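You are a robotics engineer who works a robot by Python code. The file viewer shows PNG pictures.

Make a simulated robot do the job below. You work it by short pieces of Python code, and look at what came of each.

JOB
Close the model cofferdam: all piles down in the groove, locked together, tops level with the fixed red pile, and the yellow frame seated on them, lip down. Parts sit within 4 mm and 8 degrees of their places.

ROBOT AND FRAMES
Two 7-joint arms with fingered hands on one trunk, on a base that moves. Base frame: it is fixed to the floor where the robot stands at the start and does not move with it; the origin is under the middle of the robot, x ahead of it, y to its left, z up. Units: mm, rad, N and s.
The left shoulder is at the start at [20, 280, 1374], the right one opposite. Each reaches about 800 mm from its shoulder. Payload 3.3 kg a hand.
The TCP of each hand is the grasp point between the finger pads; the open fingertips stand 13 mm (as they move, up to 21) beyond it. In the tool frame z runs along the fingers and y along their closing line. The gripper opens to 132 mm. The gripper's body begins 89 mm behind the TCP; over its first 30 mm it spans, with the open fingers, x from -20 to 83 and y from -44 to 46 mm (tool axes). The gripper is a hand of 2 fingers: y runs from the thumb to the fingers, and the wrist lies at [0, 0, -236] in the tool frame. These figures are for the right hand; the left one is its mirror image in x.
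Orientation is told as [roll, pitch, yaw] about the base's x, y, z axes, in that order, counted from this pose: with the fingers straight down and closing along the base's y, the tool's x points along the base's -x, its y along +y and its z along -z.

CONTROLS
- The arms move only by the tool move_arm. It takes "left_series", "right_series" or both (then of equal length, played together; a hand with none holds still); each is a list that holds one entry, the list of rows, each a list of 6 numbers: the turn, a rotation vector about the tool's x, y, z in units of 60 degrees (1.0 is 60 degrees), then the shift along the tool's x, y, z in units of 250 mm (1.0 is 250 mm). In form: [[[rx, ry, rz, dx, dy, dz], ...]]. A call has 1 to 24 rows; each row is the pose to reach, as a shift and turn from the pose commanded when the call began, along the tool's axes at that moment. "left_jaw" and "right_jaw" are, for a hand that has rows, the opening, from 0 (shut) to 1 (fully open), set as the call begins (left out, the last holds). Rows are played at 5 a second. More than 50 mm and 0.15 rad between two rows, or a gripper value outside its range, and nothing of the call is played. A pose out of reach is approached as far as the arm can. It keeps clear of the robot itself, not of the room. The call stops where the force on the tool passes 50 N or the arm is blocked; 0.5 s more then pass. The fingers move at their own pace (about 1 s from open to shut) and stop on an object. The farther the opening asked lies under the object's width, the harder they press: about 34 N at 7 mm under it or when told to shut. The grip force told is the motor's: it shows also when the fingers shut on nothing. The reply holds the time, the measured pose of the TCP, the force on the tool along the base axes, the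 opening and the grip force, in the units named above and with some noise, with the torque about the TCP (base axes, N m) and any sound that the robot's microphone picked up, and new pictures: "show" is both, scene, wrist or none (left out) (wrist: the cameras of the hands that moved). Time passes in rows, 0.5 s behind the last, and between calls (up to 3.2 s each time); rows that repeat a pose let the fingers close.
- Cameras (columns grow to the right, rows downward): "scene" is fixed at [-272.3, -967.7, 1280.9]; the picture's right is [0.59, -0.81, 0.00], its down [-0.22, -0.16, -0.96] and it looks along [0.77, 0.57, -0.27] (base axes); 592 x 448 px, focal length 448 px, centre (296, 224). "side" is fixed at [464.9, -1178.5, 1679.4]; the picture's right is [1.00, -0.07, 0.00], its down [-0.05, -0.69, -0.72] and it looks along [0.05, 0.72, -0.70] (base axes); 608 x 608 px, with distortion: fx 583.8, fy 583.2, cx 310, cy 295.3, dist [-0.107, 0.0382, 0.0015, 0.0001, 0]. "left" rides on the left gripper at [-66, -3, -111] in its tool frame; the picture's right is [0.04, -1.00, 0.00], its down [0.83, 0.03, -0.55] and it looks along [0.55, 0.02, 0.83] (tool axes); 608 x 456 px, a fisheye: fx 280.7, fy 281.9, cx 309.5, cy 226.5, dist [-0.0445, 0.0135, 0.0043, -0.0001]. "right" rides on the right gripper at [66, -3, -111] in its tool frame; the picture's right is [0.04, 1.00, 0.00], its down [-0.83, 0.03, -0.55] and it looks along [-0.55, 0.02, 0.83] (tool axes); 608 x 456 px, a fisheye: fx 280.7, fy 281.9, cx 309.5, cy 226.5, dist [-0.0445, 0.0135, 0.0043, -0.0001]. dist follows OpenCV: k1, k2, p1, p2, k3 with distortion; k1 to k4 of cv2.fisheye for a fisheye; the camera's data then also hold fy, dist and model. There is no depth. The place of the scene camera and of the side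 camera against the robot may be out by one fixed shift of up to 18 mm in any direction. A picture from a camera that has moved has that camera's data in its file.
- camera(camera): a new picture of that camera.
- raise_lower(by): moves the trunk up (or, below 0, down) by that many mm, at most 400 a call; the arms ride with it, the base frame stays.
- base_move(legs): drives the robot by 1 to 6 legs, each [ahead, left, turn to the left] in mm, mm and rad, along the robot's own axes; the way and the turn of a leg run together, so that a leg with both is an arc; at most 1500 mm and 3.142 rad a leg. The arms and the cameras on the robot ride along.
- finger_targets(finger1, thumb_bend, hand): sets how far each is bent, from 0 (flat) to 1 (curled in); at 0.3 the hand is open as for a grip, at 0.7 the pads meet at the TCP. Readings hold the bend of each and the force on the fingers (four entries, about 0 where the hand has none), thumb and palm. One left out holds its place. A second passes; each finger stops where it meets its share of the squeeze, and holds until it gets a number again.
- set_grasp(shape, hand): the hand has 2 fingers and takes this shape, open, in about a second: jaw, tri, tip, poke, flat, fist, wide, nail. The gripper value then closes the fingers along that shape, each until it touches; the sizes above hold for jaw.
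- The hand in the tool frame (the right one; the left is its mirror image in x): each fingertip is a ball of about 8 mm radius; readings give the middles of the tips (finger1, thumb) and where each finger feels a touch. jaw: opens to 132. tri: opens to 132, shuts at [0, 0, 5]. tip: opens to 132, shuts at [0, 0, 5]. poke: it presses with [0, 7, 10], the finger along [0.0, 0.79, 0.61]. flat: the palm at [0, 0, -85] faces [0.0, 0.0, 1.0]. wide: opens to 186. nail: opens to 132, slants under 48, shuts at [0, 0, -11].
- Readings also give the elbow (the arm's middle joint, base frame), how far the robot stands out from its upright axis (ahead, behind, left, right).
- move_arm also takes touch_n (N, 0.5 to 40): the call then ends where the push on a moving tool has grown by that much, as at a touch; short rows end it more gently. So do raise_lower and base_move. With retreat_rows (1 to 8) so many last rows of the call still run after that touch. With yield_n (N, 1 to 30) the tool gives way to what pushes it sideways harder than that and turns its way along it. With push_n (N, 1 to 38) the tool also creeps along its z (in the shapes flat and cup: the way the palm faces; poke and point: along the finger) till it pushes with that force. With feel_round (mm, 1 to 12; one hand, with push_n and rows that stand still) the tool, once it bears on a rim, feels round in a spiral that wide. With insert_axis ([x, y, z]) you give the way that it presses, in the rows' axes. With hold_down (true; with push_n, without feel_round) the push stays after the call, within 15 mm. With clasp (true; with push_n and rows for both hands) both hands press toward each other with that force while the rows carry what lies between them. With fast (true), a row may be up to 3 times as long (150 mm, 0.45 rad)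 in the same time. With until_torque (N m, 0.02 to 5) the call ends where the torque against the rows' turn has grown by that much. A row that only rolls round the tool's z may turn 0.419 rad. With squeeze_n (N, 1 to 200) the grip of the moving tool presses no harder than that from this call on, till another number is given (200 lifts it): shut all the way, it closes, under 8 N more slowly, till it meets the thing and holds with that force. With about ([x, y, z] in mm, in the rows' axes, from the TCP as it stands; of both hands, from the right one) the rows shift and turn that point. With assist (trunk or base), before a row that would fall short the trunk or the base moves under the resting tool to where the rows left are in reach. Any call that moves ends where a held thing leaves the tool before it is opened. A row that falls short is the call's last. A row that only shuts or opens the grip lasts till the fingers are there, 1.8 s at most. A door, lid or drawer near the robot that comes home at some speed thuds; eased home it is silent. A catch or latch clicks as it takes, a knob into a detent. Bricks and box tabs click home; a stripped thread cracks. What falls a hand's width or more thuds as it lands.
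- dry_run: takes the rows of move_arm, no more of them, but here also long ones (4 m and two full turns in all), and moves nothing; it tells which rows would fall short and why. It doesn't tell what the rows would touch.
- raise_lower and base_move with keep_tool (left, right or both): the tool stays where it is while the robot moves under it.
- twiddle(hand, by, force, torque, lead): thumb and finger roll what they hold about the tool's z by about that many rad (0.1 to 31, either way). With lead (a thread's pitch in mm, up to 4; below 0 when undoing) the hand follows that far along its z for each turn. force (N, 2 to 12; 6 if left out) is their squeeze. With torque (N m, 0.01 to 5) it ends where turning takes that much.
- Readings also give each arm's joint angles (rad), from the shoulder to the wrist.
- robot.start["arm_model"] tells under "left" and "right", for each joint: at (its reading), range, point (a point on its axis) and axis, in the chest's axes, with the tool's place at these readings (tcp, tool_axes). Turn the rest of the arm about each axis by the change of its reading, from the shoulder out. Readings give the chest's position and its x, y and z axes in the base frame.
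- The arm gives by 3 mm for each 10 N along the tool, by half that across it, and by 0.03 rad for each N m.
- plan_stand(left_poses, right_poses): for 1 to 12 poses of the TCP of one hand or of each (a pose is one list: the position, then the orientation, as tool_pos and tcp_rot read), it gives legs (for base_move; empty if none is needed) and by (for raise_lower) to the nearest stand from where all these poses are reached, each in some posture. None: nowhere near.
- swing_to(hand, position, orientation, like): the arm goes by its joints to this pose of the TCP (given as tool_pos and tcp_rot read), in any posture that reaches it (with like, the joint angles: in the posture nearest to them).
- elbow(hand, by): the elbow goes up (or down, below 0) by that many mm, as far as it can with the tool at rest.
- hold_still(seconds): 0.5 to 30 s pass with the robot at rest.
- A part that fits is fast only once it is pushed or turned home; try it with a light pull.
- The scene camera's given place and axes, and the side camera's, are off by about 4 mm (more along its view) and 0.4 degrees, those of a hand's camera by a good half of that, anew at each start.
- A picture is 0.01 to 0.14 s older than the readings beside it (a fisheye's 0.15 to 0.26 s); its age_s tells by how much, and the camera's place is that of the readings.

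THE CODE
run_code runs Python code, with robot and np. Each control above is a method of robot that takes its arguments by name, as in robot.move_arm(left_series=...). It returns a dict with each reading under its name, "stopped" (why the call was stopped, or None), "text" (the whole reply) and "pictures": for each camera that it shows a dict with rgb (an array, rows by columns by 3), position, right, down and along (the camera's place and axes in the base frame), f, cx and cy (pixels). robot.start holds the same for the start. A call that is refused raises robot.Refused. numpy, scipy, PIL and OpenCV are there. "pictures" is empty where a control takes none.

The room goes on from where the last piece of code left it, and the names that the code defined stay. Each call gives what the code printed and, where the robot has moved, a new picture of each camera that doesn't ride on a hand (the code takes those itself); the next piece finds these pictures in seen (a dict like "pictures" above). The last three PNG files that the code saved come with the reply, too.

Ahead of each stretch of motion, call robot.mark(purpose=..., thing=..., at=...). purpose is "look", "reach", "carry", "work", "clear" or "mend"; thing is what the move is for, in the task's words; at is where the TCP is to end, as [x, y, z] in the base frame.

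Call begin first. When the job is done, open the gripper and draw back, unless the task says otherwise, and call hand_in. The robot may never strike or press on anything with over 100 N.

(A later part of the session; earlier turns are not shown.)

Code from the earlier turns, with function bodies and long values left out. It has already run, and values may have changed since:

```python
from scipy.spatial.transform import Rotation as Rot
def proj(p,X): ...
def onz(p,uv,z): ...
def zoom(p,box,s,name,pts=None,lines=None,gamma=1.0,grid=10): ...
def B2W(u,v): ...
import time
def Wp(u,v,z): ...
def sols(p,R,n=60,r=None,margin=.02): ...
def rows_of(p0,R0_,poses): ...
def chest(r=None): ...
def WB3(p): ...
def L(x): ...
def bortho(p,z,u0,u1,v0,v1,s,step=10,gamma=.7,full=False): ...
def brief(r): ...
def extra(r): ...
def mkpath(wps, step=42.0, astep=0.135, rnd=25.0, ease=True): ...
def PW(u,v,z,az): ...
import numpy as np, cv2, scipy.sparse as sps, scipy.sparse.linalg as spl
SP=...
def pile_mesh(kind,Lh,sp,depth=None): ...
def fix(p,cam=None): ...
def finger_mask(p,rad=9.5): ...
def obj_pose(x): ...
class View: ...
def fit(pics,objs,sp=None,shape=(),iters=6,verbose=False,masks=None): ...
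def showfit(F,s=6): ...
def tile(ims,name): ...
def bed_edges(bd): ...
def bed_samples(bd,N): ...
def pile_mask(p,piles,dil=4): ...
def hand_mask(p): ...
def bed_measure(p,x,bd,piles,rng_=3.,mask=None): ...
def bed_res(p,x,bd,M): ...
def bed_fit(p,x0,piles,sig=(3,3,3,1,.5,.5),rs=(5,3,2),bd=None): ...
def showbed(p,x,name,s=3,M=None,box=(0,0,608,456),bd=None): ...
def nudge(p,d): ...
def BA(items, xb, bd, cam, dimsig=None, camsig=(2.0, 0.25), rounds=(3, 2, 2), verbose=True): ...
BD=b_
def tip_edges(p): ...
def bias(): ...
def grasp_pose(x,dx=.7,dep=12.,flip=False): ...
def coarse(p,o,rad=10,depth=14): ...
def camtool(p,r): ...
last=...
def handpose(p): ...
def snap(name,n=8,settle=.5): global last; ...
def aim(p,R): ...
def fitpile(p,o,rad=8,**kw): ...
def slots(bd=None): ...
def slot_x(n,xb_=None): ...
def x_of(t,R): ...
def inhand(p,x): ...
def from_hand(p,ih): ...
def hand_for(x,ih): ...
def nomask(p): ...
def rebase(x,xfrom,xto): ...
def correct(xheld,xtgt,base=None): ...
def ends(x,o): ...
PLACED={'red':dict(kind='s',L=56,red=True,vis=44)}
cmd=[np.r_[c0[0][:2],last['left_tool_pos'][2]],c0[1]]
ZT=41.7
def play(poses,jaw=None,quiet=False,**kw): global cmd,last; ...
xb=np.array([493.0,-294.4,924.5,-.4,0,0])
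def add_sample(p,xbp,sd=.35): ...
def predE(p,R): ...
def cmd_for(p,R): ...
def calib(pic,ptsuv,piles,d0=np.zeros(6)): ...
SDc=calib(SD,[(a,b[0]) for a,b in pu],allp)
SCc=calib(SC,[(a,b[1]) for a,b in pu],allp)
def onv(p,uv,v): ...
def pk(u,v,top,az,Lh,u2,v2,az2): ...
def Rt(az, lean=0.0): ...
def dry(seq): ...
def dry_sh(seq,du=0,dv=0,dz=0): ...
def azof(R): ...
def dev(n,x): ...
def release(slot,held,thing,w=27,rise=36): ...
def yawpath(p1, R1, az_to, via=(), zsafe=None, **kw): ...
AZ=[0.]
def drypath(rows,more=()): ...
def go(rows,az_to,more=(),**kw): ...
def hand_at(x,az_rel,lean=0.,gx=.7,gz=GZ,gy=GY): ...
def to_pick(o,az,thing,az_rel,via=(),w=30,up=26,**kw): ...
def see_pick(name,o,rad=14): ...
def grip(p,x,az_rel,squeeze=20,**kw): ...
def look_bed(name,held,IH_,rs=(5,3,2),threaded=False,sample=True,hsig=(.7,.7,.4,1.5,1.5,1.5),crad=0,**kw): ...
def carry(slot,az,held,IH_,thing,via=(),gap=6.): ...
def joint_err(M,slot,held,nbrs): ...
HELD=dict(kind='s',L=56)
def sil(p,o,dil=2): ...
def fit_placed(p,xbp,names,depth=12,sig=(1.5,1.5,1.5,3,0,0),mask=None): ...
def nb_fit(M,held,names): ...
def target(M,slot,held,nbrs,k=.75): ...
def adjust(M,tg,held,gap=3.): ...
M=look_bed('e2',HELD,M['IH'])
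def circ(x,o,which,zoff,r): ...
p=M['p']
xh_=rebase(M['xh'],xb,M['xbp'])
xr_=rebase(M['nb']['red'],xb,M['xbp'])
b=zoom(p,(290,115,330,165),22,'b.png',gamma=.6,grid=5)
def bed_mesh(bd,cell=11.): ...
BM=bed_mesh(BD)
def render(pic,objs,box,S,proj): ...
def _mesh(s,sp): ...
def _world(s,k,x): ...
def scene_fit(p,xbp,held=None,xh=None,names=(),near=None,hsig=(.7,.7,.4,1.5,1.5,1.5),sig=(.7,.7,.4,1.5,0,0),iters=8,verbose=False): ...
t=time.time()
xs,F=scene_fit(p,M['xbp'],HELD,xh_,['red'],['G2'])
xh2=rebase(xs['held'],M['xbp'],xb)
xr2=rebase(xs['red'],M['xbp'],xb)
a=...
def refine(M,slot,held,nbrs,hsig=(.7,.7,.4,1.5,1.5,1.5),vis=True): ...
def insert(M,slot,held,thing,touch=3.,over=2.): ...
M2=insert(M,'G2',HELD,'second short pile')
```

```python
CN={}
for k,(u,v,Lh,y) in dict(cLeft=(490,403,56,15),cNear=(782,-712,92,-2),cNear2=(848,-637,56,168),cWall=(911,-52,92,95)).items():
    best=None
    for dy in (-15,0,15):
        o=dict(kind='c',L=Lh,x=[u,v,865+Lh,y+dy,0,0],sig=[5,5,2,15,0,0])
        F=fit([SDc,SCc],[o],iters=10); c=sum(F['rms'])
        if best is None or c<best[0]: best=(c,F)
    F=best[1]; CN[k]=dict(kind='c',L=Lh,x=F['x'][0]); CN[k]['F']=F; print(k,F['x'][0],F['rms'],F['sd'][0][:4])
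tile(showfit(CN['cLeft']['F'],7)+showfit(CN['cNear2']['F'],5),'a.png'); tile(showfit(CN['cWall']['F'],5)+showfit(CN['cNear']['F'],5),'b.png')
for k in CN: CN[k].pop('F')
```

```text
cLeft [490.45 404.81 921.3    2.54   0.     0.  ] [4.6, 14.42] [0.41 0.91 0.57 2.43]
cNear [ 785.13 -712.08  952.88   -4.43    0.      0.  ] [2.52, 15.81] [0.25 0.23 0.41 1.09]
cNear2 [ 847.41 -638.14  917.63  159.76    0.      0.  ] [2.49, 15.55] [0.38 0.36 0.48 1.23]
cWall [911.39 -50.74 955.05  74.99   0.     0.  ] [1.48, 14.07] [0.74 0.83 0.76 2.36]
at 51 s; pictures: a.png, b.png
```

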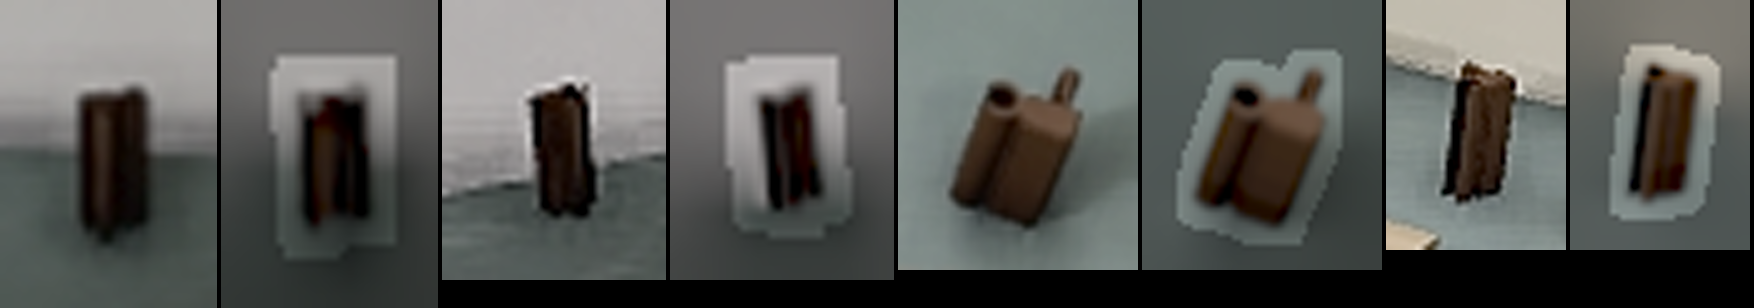

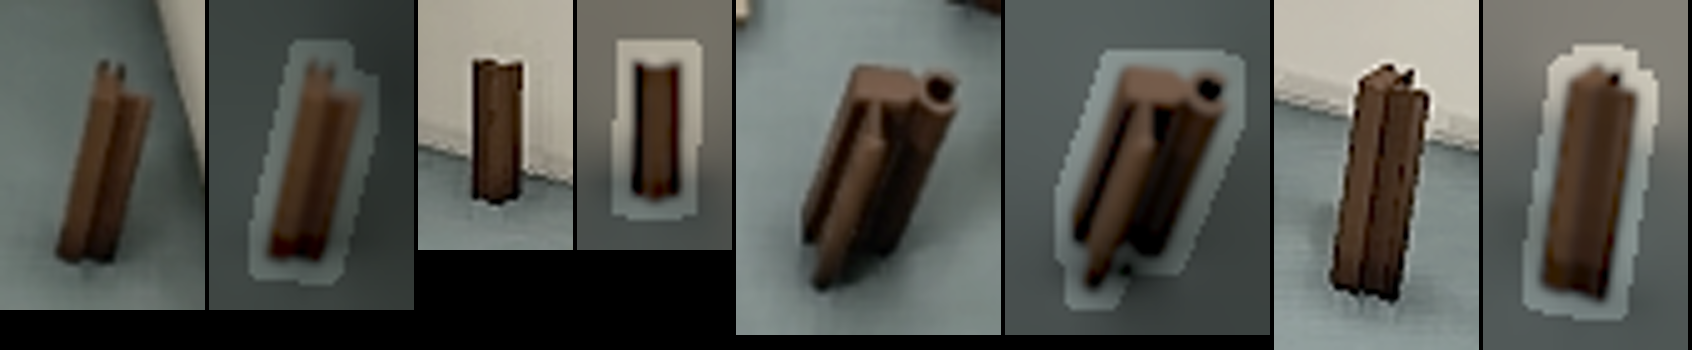

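```python
def release(slot,held,thing,w=27,rise=36):
    tgt=cmd[0]+[0,0,rise]
    robot.mark(purpose='clear',thing=thing,at=L(tgt))
    c=[x.copy() for x in cmd]
    play([tuple(c),tuple(c)]+[(c[0]+[0,0,rise*f],c[1]) for f in (.2,.6,1.)],jaw=w/132,quiet=True)
    PLACED[slot]=dict(kind=held['kind'],L=held['L'],vis=held['L']-12,x=M2['xh']*[1,1,1,1,0,0])
    M=look_bed('rel_'+slot,None,None,settle=0,rs=(6,4,2.5,2))
    xs,F=scene_fit(M['p'],M['xbp'],names=[slot],sig=(1.5,1.5,1.5,3,0,0)); x=rebase(xs[slot],M['xbp'],xb); x[4:]=0
    PLACED[slot]['x']=x; print('  placed',slot,'along,across,up,yaw',dev(slot,x),F['rms']); M['F']=F; return M
M=release('G2',HELD,'second short pile'); tile(showfit(M['F']),'a.png')
o=CN['cLeft']; o['x'][3]=8; o['x'][2]=919
hp,hR=hand_at(o['x'],270,lean=8,gx=7.5,gy=.7); c=cmd_for(hp+np.r_[B2W(0,-14),30],hR); print(WB3(c[0]))
robot.mark(purpose='reach',thing='corner pile by the side wall',at=L(hp))
rows=yawpath(c[0],c[1],278,[Wp(560,60,1005),Wp(510,340,985)],rnd=70)
go(rows,278,more=[(c[0]+np.r_[B2W(0,14),-30],c[1])],jaw=46/132)
p=fix(snap('cl0')); zoom(p,(0,0,608,456),2,'b.png',gamma=.7,grid=50)
```

```text
[rel_G2] hand [ 529.07 -211.47  993.67] az 179.76 tilt [ 0.23 -1.72] -cmd [ 0.06  0.53 -1.73] read-cam [ 0.06 -1.51  1.43] F [ 0.2 -1.  -0.1] w 27.8
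  bed [ 490.47 -294.71  924.17   -0.35    0.01    0.11] off guess [-0.2   0.39  0.07] 501 0.08 sd [0.08 0.07 0.12]
  placed G2 along,across,up,yaw [ 0.02 -0.45  0.25  0.22] [4.38]
[498.22 389.79 942.67]
t=57.0 uvz=[496.52 391.65 940.8 ] az=-82.10 tilt=[-1.26  7.04] F=[-0.8  0.   0.8] w=46.2 g=0.1 q=[ 1.5   2.5  -2.58  1.03 -0.67  0.41  2.02] stop=None 
[cl0] hand [497.22 391.71 940.33] az -82.07 tilt [-1.2  7.4] -cmd [-1.    1.92 -2.35] read-cam [-1.52 -0.68  0.77] F [0.3 0.1 0. ] w 46.2
at 58 s; pictures: scene, side, a.png, b.png
```

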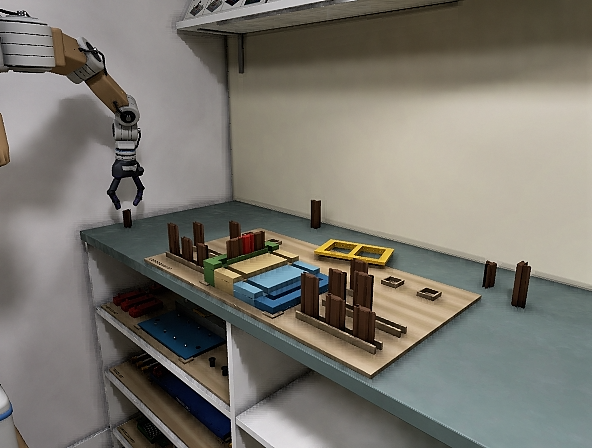

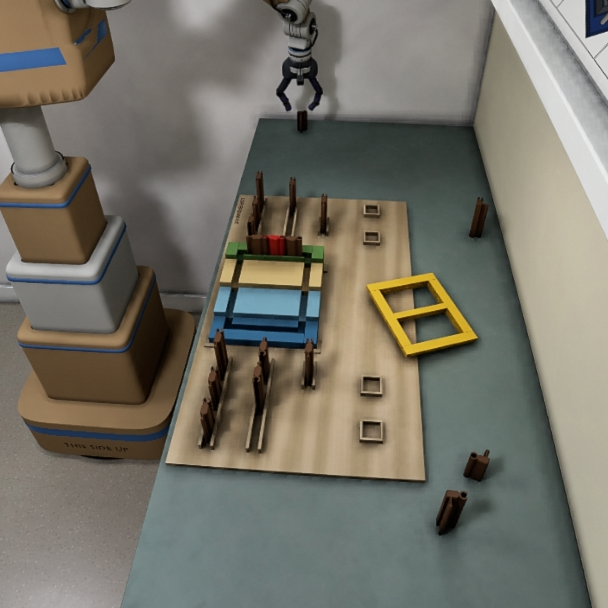

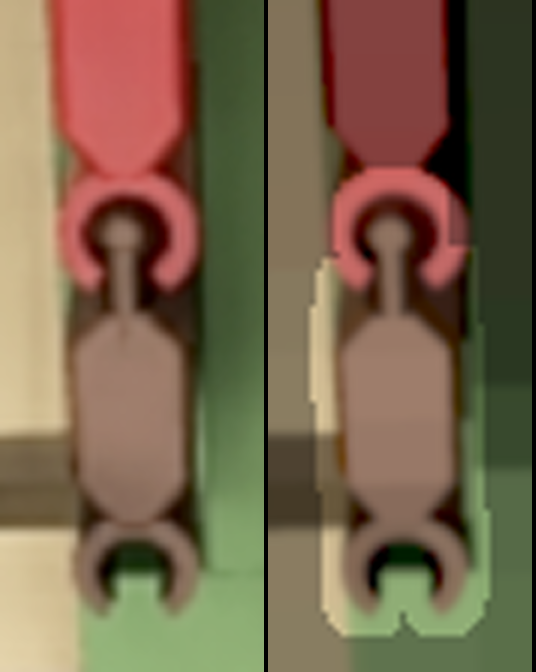

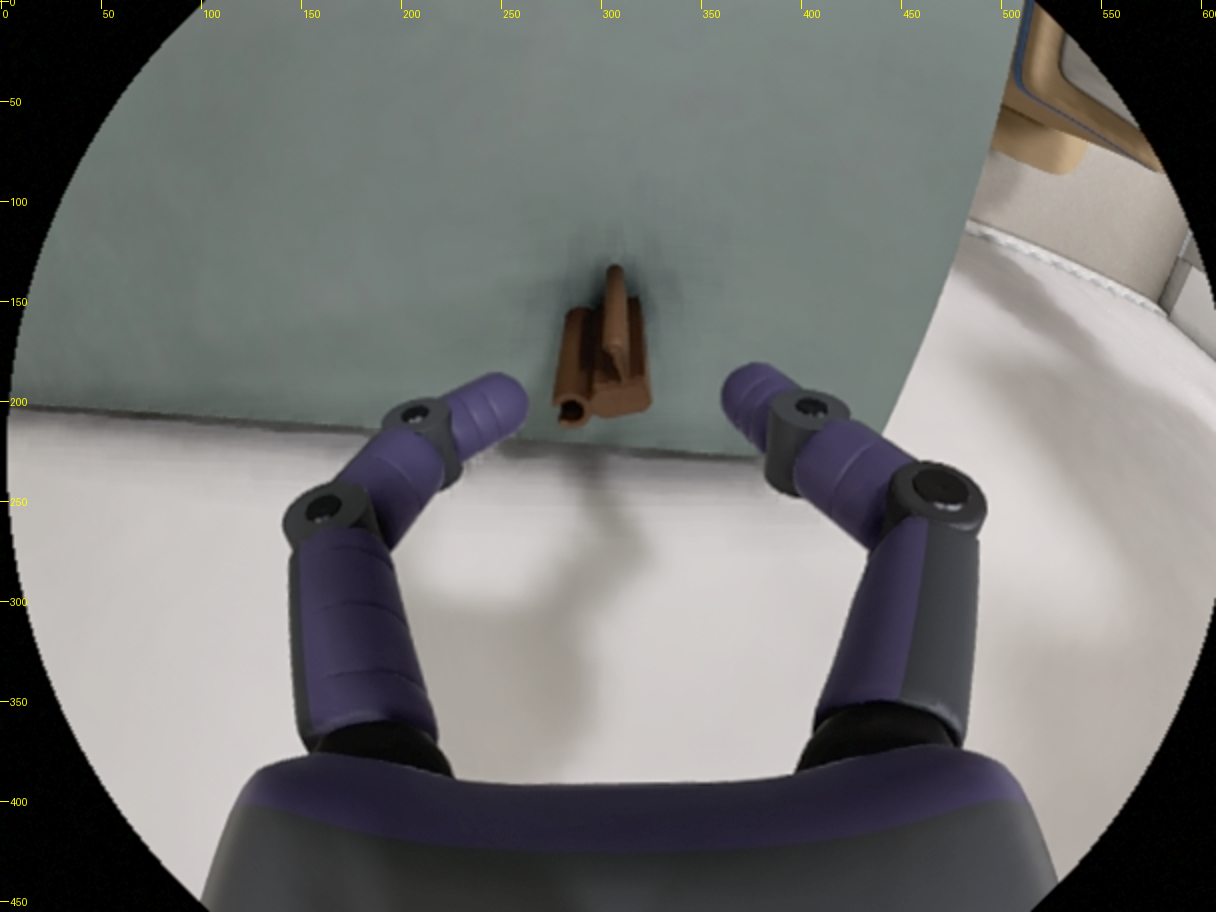

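```python
o=dict(CN['cLeft'],sig=[4,4,4,12,0,0]); o['x']=o['x'].copy(); o['x'][3]=18
o['x'],e=coarse(p,o,25); print(o['x'],e)
F=fit([p],[o],iters=10); o['x']=F['x'][0]; print(o['x'],F['rms'],F['sd'])
F=fit([p],[o],iters=10,shape=['cb','cc','xc']); print(F['x'],F['rms'],F['sd'],{k:round(float(F['sp'][k]),2) for k in ['cb','cc','xc']})
xc_=F['x'][0]
tile(showfit(F,8)+[bortho(p,xc_[2],xc_[0]-15,xc_[0]+30,xc_[1]-25,xc_[1]+18,18,step=5,gamma=.5)],'a.png')
for uv in [(100,209),(180,214),(300,222),(370,227)]: print(WB3(onz(p,uv,xc_[2]-56)))
```

```text
[495.07 403.19 919.    18.     0.     0.  ] (41.5, -8, -3)
[494.61 401.67 916.96  18.45   0.     0.  ] [0.88] [array([0.21, 0.77, 1.15, 1.04, 0.  , 0.  ])]
[array([494.59, 401.61, 916.98,  18.59,   0.  ,   0.  ])] [0.87] [array([0.22, 0.83, 1.21, 1.04, 0.  , 0.  ])] {'cb': -4.89, 'cc': 1.45, 'xc': 7.37}
[704.67 465.61 860.98]
[606.48 465.39 860.98]
[498.5  465.17 860.98]
[437.22 465.14 860.98]
at 58 s; pictures: a.png
```

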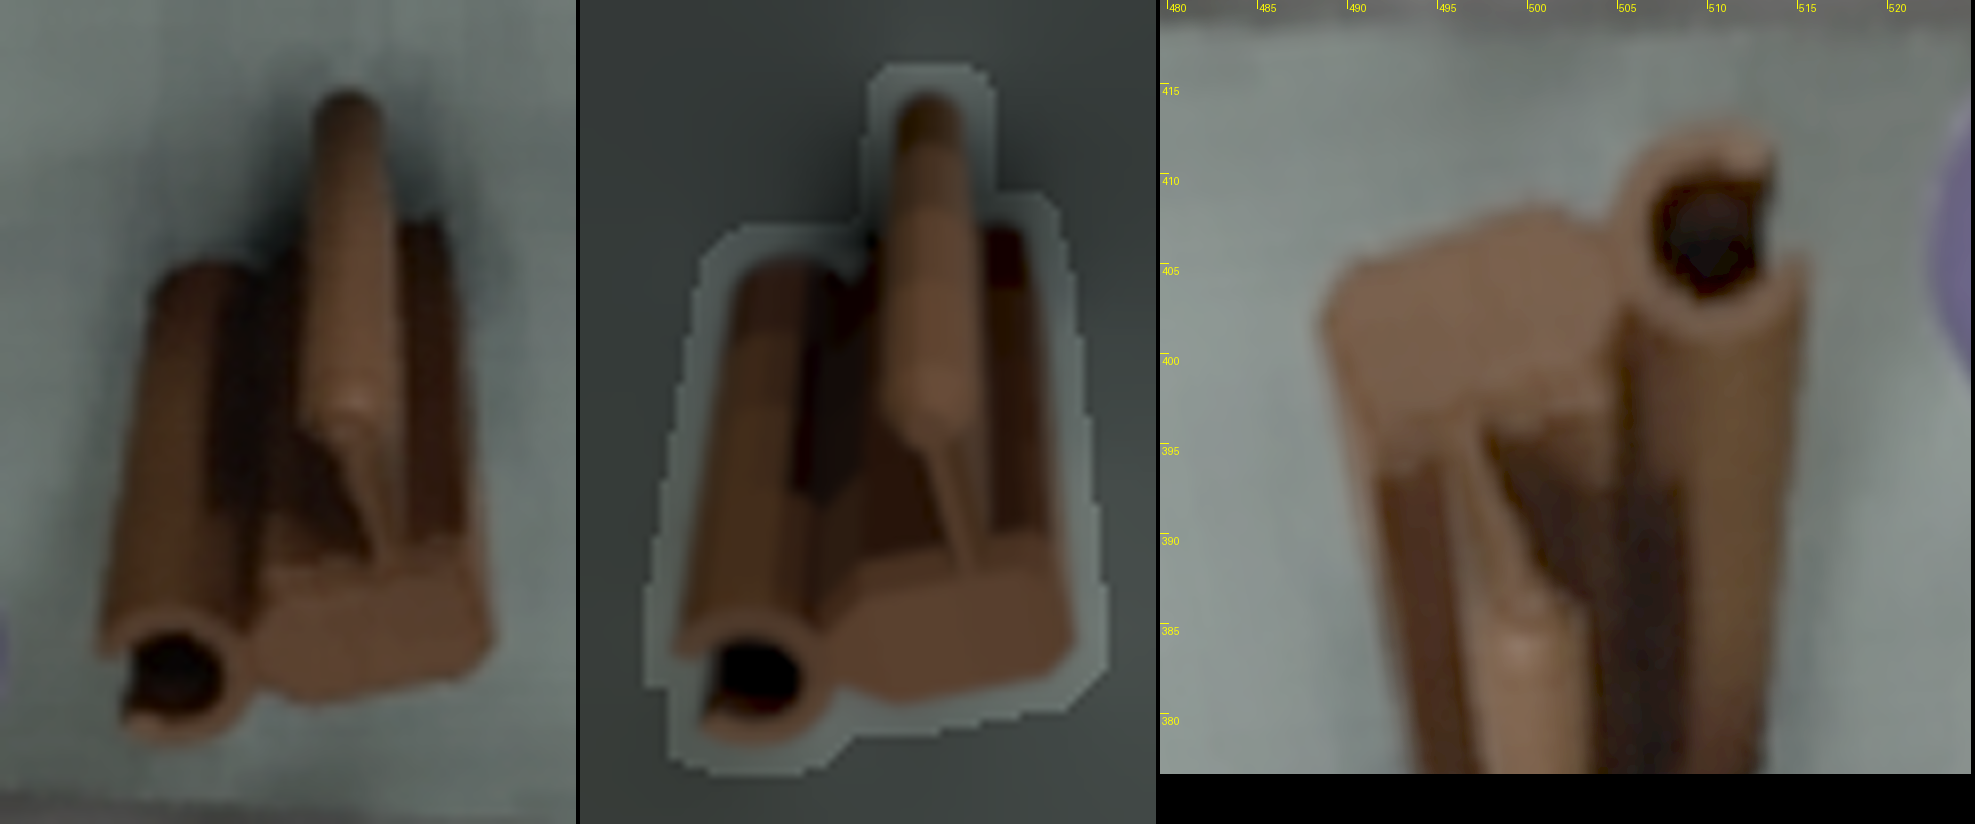

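```python
SP.update(cb=-4.85,cc=1.45)
hp,hR=hand_at(xc_,270,lean=8,gx=7.5,gy=.7); c=(cmd[0]+hp-p['tp'],hR@p['tR'].T@cmd[1]); print(WB3(c[0]),azof(c[1]))
t,R=obj_pose(xc_); IHc=(hR.T@(t-hp),hR.T@R); HELD=dict(kind='c',L=56)
h2=hand_for(slot_x('C4')+[0,0,62,0,0,0],IHc); g_=WB3(c[0]); e_=WB3(h2[0]); print(e_)
for via in ([(g_[0],g_[1]-5,1000,288,8),(570,100,1025,230,8)],[(g_[0],g_[1]-5,960,288,8),(580,250,990,250,8),(600,0,1025,215,8)],[(g_[0],g_[1]-5,1030,288,8)]):
    print(dry([(*g_,288.5,8)]+via+[(*e_,180,8),(e_[0],e_[1],e_[2]-63,180,8),(e_[0],e_[1],e_[2]-25,180,8)]))
```

```text
[501.15 404.49 912.76] -71.32223694217029
[ 563.29 -218.09 1021.64]
every row is in reach
every row is in reach
every row is in reach
at 58 s; pictures: scene, side
```

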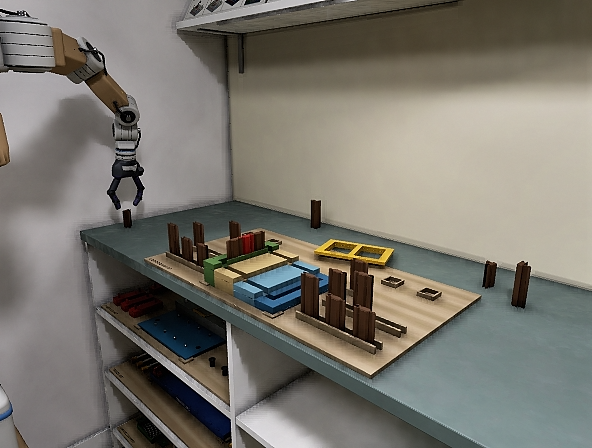

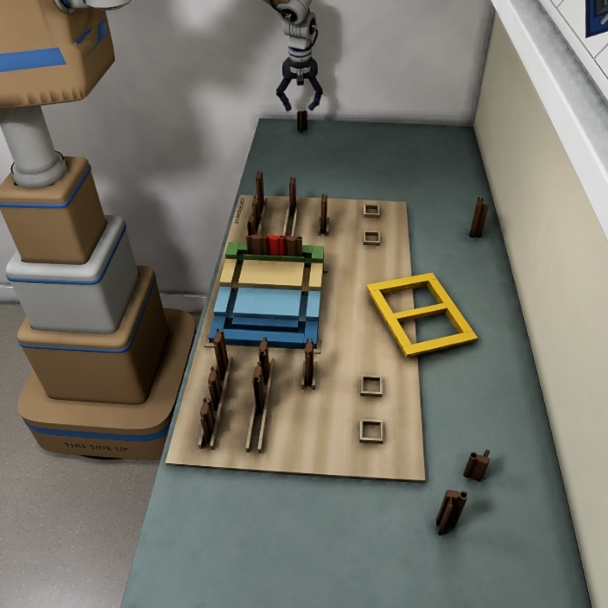

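```python
robot.mark(purpose='reach',thing='corner pile by the side wall',at=L(c[0]))
Rm=cmd[1]@Rot.from_rotvec(Rot.from_matrix(cmd[1].T@c[1]).as_rotvec()*.95).as_matrix()
play(mkpath([(c[0]+[0,0,20],Rm),c],step=12,astep=.09,rnd=6)); AZ[0]=288.6
p=fix(snap('cl1')); x1,F=fitpile(p,dict(HELD,x=xc_,sig=[3,3,1.5,3,0,0]),rad=8,iters=10); print(x1,F['rms'],F['sd'])
hp,hR=hand_at(x1,270,lean=8,gx=7.5,gy=.7); print('to go',p['tR'].T@(hp-p['tp']),np.degrees(Rot.from_matrix(p['tR'].T@hR).as_rotvec()))
tile([zoom(p,(230,110,400,260),6,'b.png',gamma=.6,grid=20)]+showfit(F,5),'b.png')
```

```text
t=59.5 uvz=[501.95 404.27 912.2 ] az=-71.45 tilt=[-2.72  7.58] F=[ 0.5  0.  -0.4] w=46.2 g=0.2 q=[ 1.81  2.44 -2.58  0.54 -0.92  0.44  1.85] stop=None 
[cl1] hand [501.18 404.99 911.81] az -71.36 tilt [-2.64  7.76] -cmd [ 0.03  0.5  -0.95] read-cam [ 0.69 -0.83  0.29] F [ 0.   0.  -0.3] w 46.2
[494.59 401.96 916.85  18.73   0.     0.  ] [0.86] [array([0.19, 0.39, 0.54, 0.75, 0.  , 0.  ])]
to go [ 1.78 -0.41  1.8 ] [-0.01 -0.22 -0.09]
at 60 s; pictures: scene, side, b.png
```

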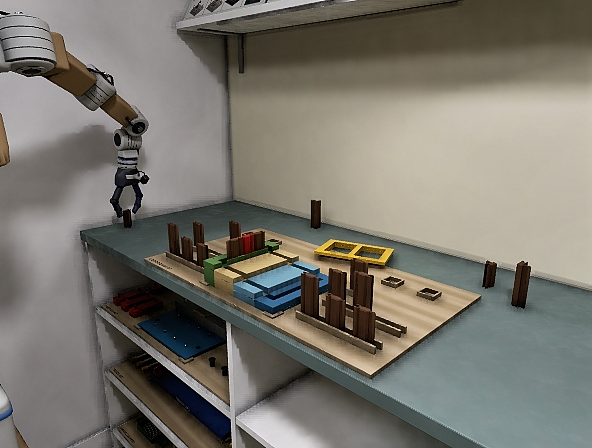

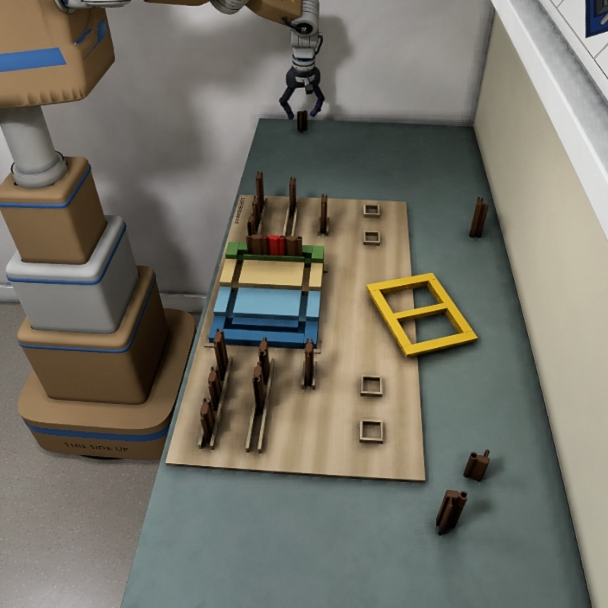

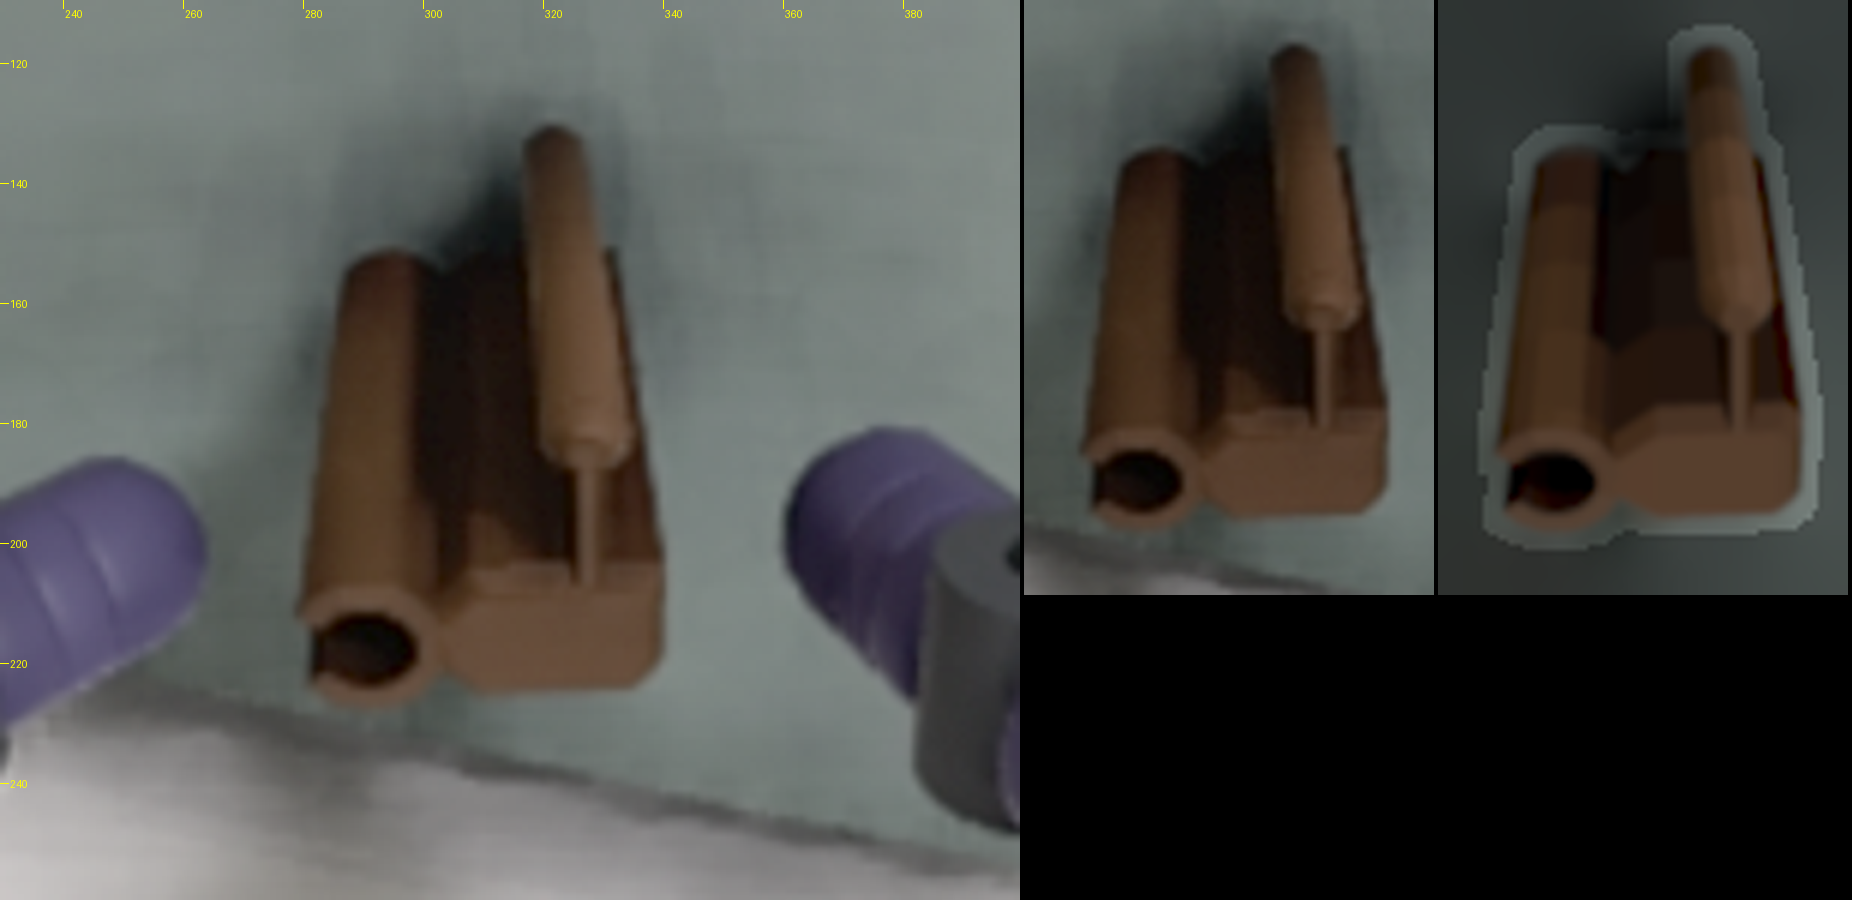

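```python
d=p['tR']@np.array([1.3,-.4,1.6]); play([(cmd[0]+d,cmd[1])],quiet=True)
r=play([tuple(cmd)]*3,jaw=0,squeeze_n=20); print(r['left_fingertips'])
t,R=obj_pose(x1); IH=(p['tR'].T@(t-p['tp']-d),p['tR'].T@R)
p=fix(snap('cl2',settle=0)); x2,F=fitpile(nomask(p),dict(HELD,x=from_hand(p,IH),sig=[2,2,1,3,3,3]),rad=4,iters=10); IH2=inhand(p,x2); print(x2,F['rms'],IH[0],IH2[0])
tile([zoom(p,(230,110,400,260),6,'b.png',gamma=.6,grid=20)]+showfit(F,5),'b.png')
```

```text
t=62.6 uvz=[500.38 406.06 911.6 ] az=-71.45 tilt=[-2.72  7.58] F=[ 0.6  0.1 -0.7] w=24.0 g=8.3 q=[ 1.82  2.45 -2.55  0.53 -0.95  0.42  1.82] stop=None 
[[0.5, 18.7, 4.8], [-0.3, -20.1, 4.7]]
[cl2] hand [499.19 405.87 909.87] az -71.35 tilt [-2.66  7.79] -cmd [-1.09  0.07 -1.49] read-cam [1.19 0.19 1.73] F [ 0.6  0.1 -0.7] w 24.0
[493.12 401.54 916.66  16.14  -0.37   0.46] [1.04] [-1.33 -6.81 -6.69] [-1.17 -7.14 -7.03]
at 63 s; pictures: scene, side, b.png
```

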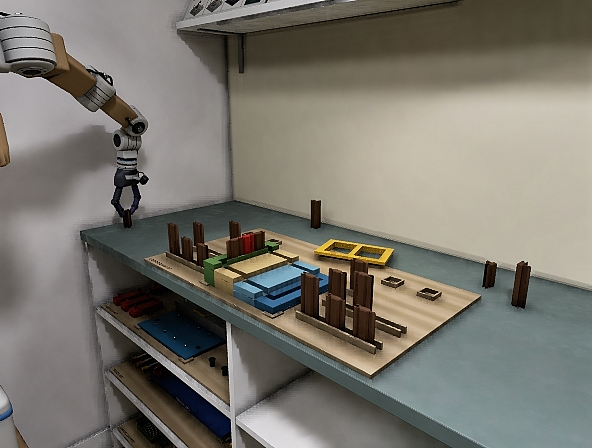

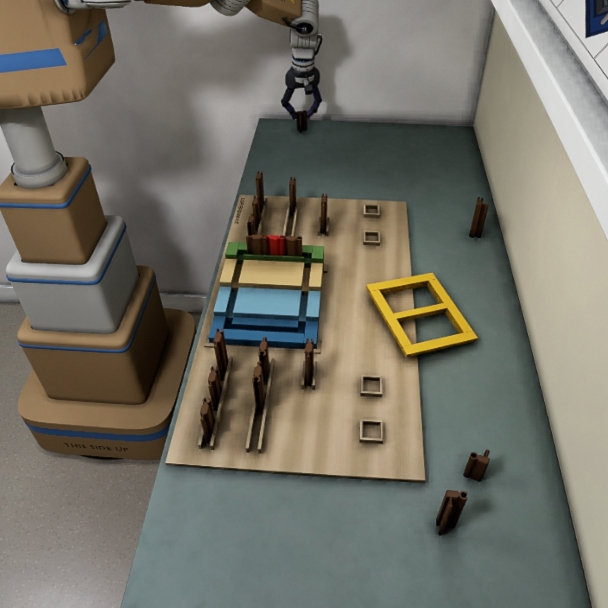

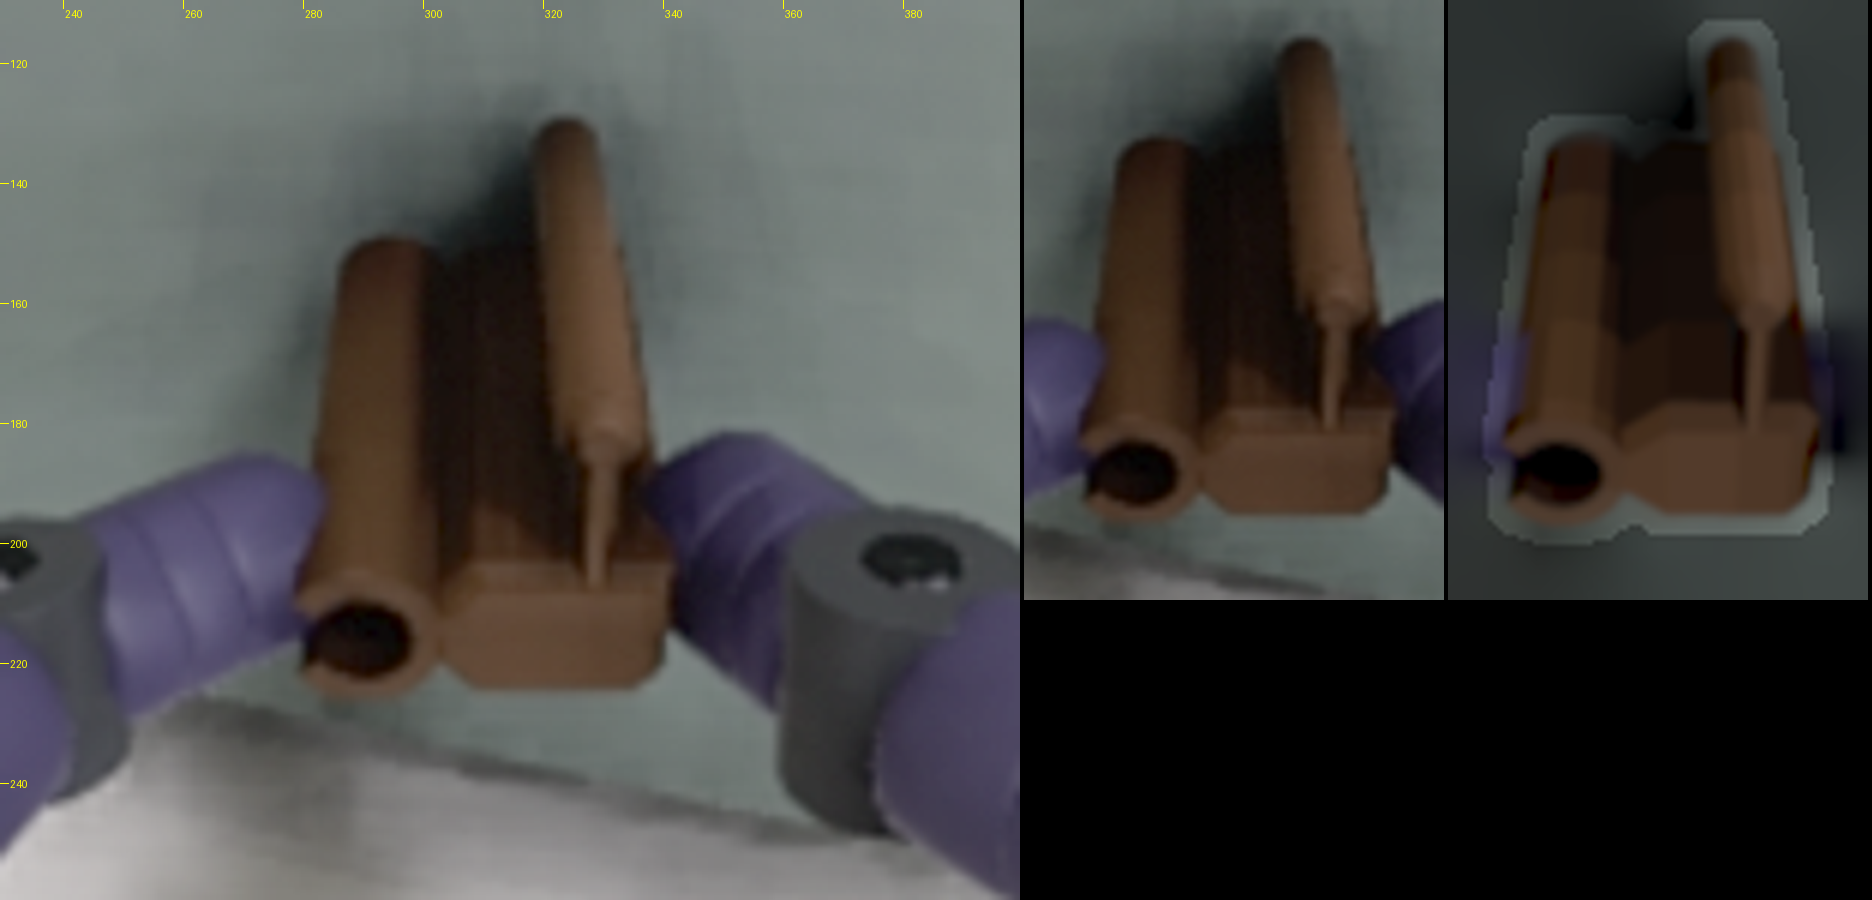

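```python
p=fix(snap('cl3')); print(last['left_gripper_force'],last['left_fingertips'],last['left_finger forces'])
x2,F=fitpile(nomask(p),dict(HELD,x=from_hand(p,IH2),sig=[2,2,1,3,3,3]),rad=0,iters=10); IH=inhand(p,x2); print(x2,F['rms'],IH[0])
if last['left_gripper_force']>15:
    def carry(slot,az,held,IH_,thing,via=(),gap=6.,lift=None,rnd=32):
        xs_=slot_x(slot); hp,hR=hand_for(xs_+[0,0,held['L']+gap,0,0,0],IH_); c=cmd_for(hp,hR)
        robot.mark(purpose='carry',thing=thing,at=L(hand_for(xs_,IH_)[0]))
        z=c[0][2]+7; via=[np.r_[cmd[0][:2],lift or z]]+[np.r_[B2W(*v[:2]),v[2] if len(v)>2 else z] for v in via]
        rows=yawpath(c[0],c[1],az,via,rnd=rnd); go(rows,az,more=[(c[0]-[0,0,held['L']+gap],c[1])])
    carry('C4',180,HELD,IH,'corner pile',via=[(560,230,1020),(585,0)],lift=960,rnd=50)
    M=look_bed('cl4',HELD,IH,hsig=(1.5,1.5,.7,3,3,3),crad=3,rs=(8,5,3,2))
    refine(M,'C4',HELD,[('G2','b')]); tile([zoom(M['p'],(250,40,380,260),4,'b.png',gamma=.6,grid=20)]+showfit(M['Fs'],5),'b.png')
```

```text
[cl3] hand [499.29 405.89 909.87] az -71.35 tilt [-2.66  7.79] -cmd [-0.99  0.09 -1.49] read-cam [1.07 0.28 1.73] F [ 0.3  0.3 -0.7] w 24.0
8.9 [[0.5, 18.7, 4.8], [-0.3, -20.1, 4.7]] [10.5, 0.0, 0.0, 0.1, 8.8, 0.0]
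[492.95 400.98 916.87  15.98  -0.01  -0.09] [0.95] [-1.59 -7.57 -7.3 ]
at 63 s; pictures: scene, side
```

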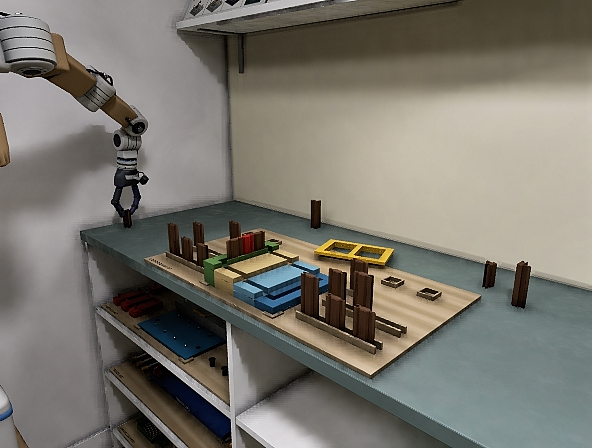

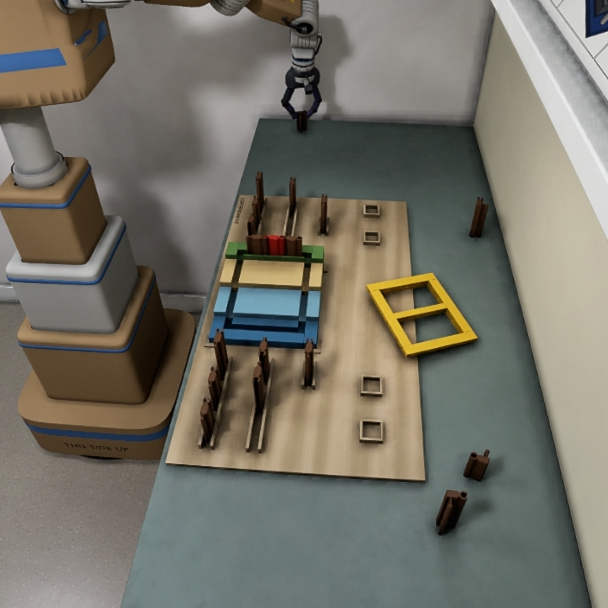

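```python
def carry(slot,az,held,IH_,thing,via=(),gap=6.,lift=None,rnd=32):
    xs_=slot_x(slot); hp,hR=hand_for(xs_+[0,0,held['L']+gap,0,0,0],IH_); c=cmd_for(hp,hR)
    robot.mark(purpose='carry',thing=thing,at=L(hand_for(xs_,IH_)[0]))
    z=c[0][2]+7; via=[np.r_[cmd[0][:2],lift or z]]+[np.r_[B2W(*v[:2]),v[2] if len(v)>2 else z] for v in via]
    rows=yawpath(c[0],c[1],az,via,rnd=rnd); go(rows,az,more=[(c[0]-[0,0,held['L']+gap],c[1])])
carry('C4',180,HELD,IH,'corner pile',via=[(560,230,1020),(585,0)],lift=960,rnd=50)
M=look_bed('cl4',HELD,IH,hsig=(1.5,1.5,.7,3,3,3),crad=3,rs=(8,5,3,2))
refine(M,'C4',HELD,[('G2','b')]); tile([zoom(M['p'],(250,40,380,260),4,'b.png',gamma=.6,grid=20)]+showfit(M['Fs'],5),'b.png')
```

```text
t=67.3 uvz=[ 561.02 -221.66 1022.8 ] az=182.66 tilt=[8.21 0.38] F=[ 0.4 -0.4 -1.2] w=23.4 g=8.8 q=[ 1.2   1.4  -1.32  1.16 -1.41 -0.15  1.36] stop=None 
[cl4] hand [ 561.11 -220.71 1021.51] az 182.10 tilt [8.4  0.36] -cmd [-0.16 -0.62 -0.49] read-cam [ 0.19 -2.23  0.29] F [-0.3 -0.2  0.5] w 23.4
  bed [ 490.43 -295.09  925.4    -0.43    0.02    0.13] off guess [-0.2   1.31  0.57] 383 0.07 sd [0.13 0.09 0.2 ]
  held [ 560.41 -213.18 1027.82  -90.14    1.22    0.53] [8.68] inhand [-1.67 -6.88 -7.39] sd [0.16 0.04 0.19 0.19 0.1  0.08]
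  refined: held-target [-0.1  -1.5   5.68  0.29  1.19  0.56] joints [array([ 1.1 , -0.9 ,  5.11])] nb {'G2': array([ 0.03, -0.67,  0.23,  0.4 ])} [8.24]
at 68 s; pictures: scene, side, b.png
```

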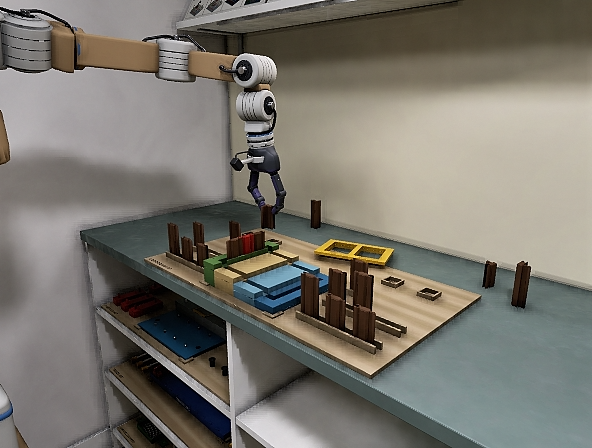

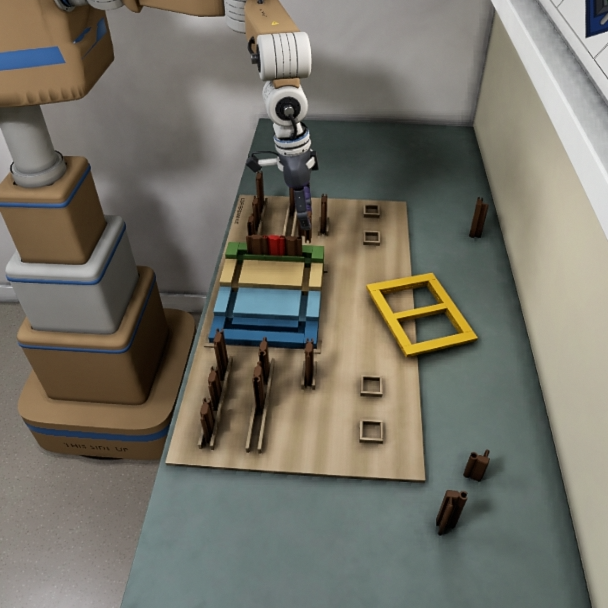

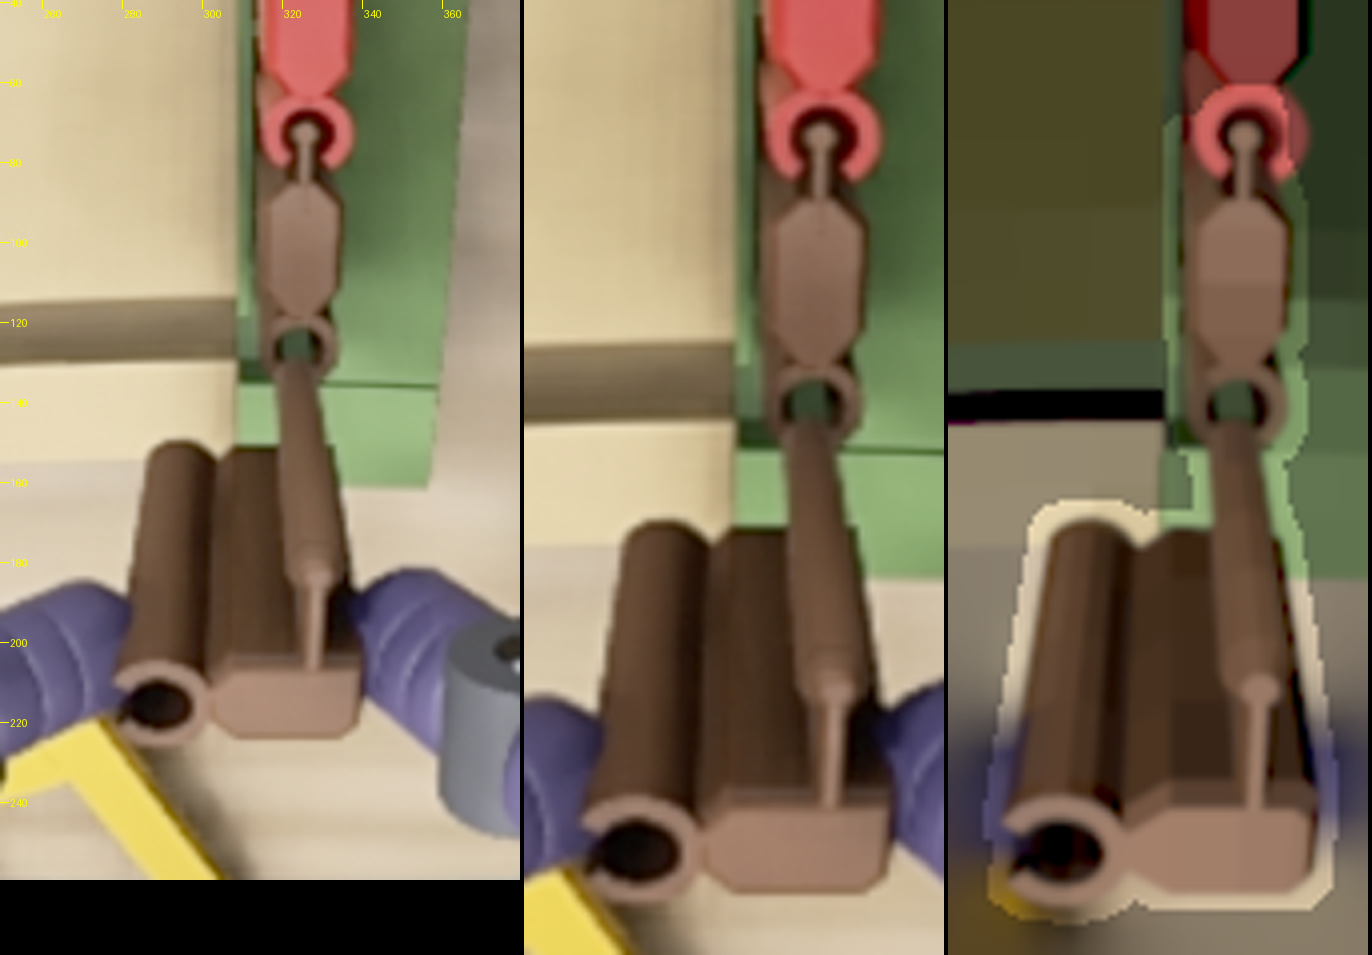

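```python
def insert(M,slot,held,thing,touch=3.,over=2.):
    tg=M['tg']; gap=M['xh'][2]-tg[2]-held['L']; c=correct(M['xh'],tg+[0,0,held['L']+gap,0,0,0]); tot=held['L']+gap
    ds=[0.3,gap*.35,gap*.7,gap+1,gap+4,gap+9]; n=int(np.ceil((tot-7-ds[-1])/9)); ds+=list(np.linspace(ds[-1],tot-7,n+1)[1:])+[tot-3.5,tot-1.5,tot-.3,tot+.8,tot+over]
    rows=[(c[0]-[0,0,d],c[1]) for d in ds]; t=drypath(rows)
    if not t.startswith('every'): raise RuntimeError(t)
    robot.mark(purpose='carry',thing=thing,at=L(c[0]-[0,0,tot]))
    r=play(rows,touch_n=touch,quiet=True)
    print('  went %.1f of %.1f'%(c[0][2]-cmd[0][2],tot),r['left_contact_force'],(r['stopped'] or 'no touch')[:20])
    M2=look_bed('in_'+slot,held,M['IH'],threaded=True,settle=0); print('  seated dev',dev(slot,M2['xh'])); return M2
M2=insert(M,'C4',HELD,'corner pile')
zoom(M2['p'],(250,70,380,260),5,'b.png',gamma=.6,grid=20)
```

```text
went 63.7 of 61.7 [-0.7, 0.2, 1.3] no touch
[in_C4] hand [ 560.54 -219.45  957.55] az 182.26 tilt [7.15 0.  ] -cmd [-0.68 -0.8  -0.82] read-cam [ 1.9  -1.6   1.75] F [-0.7  0.2  1.3] w 23.1
  bed [ 489.95 -295.46  922.48   -0.34    0.06   -0.  ] off guess [-0.18  0.5  -2.2 ] 321 0.07 sd [0.1  0.06 0.11]
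  held [ 561.02 -211.64  966.46  -90.49   -0.2     0.14] [7.28] inhand [-1.5  -6.85 -7.25] sd [0.18 0.04 0.23 0.21 0.   0.  ]
  seated dev [ 0.37  0.46  0.26 -0.09]
at 72 s; pictures: scene, side, b.png
```

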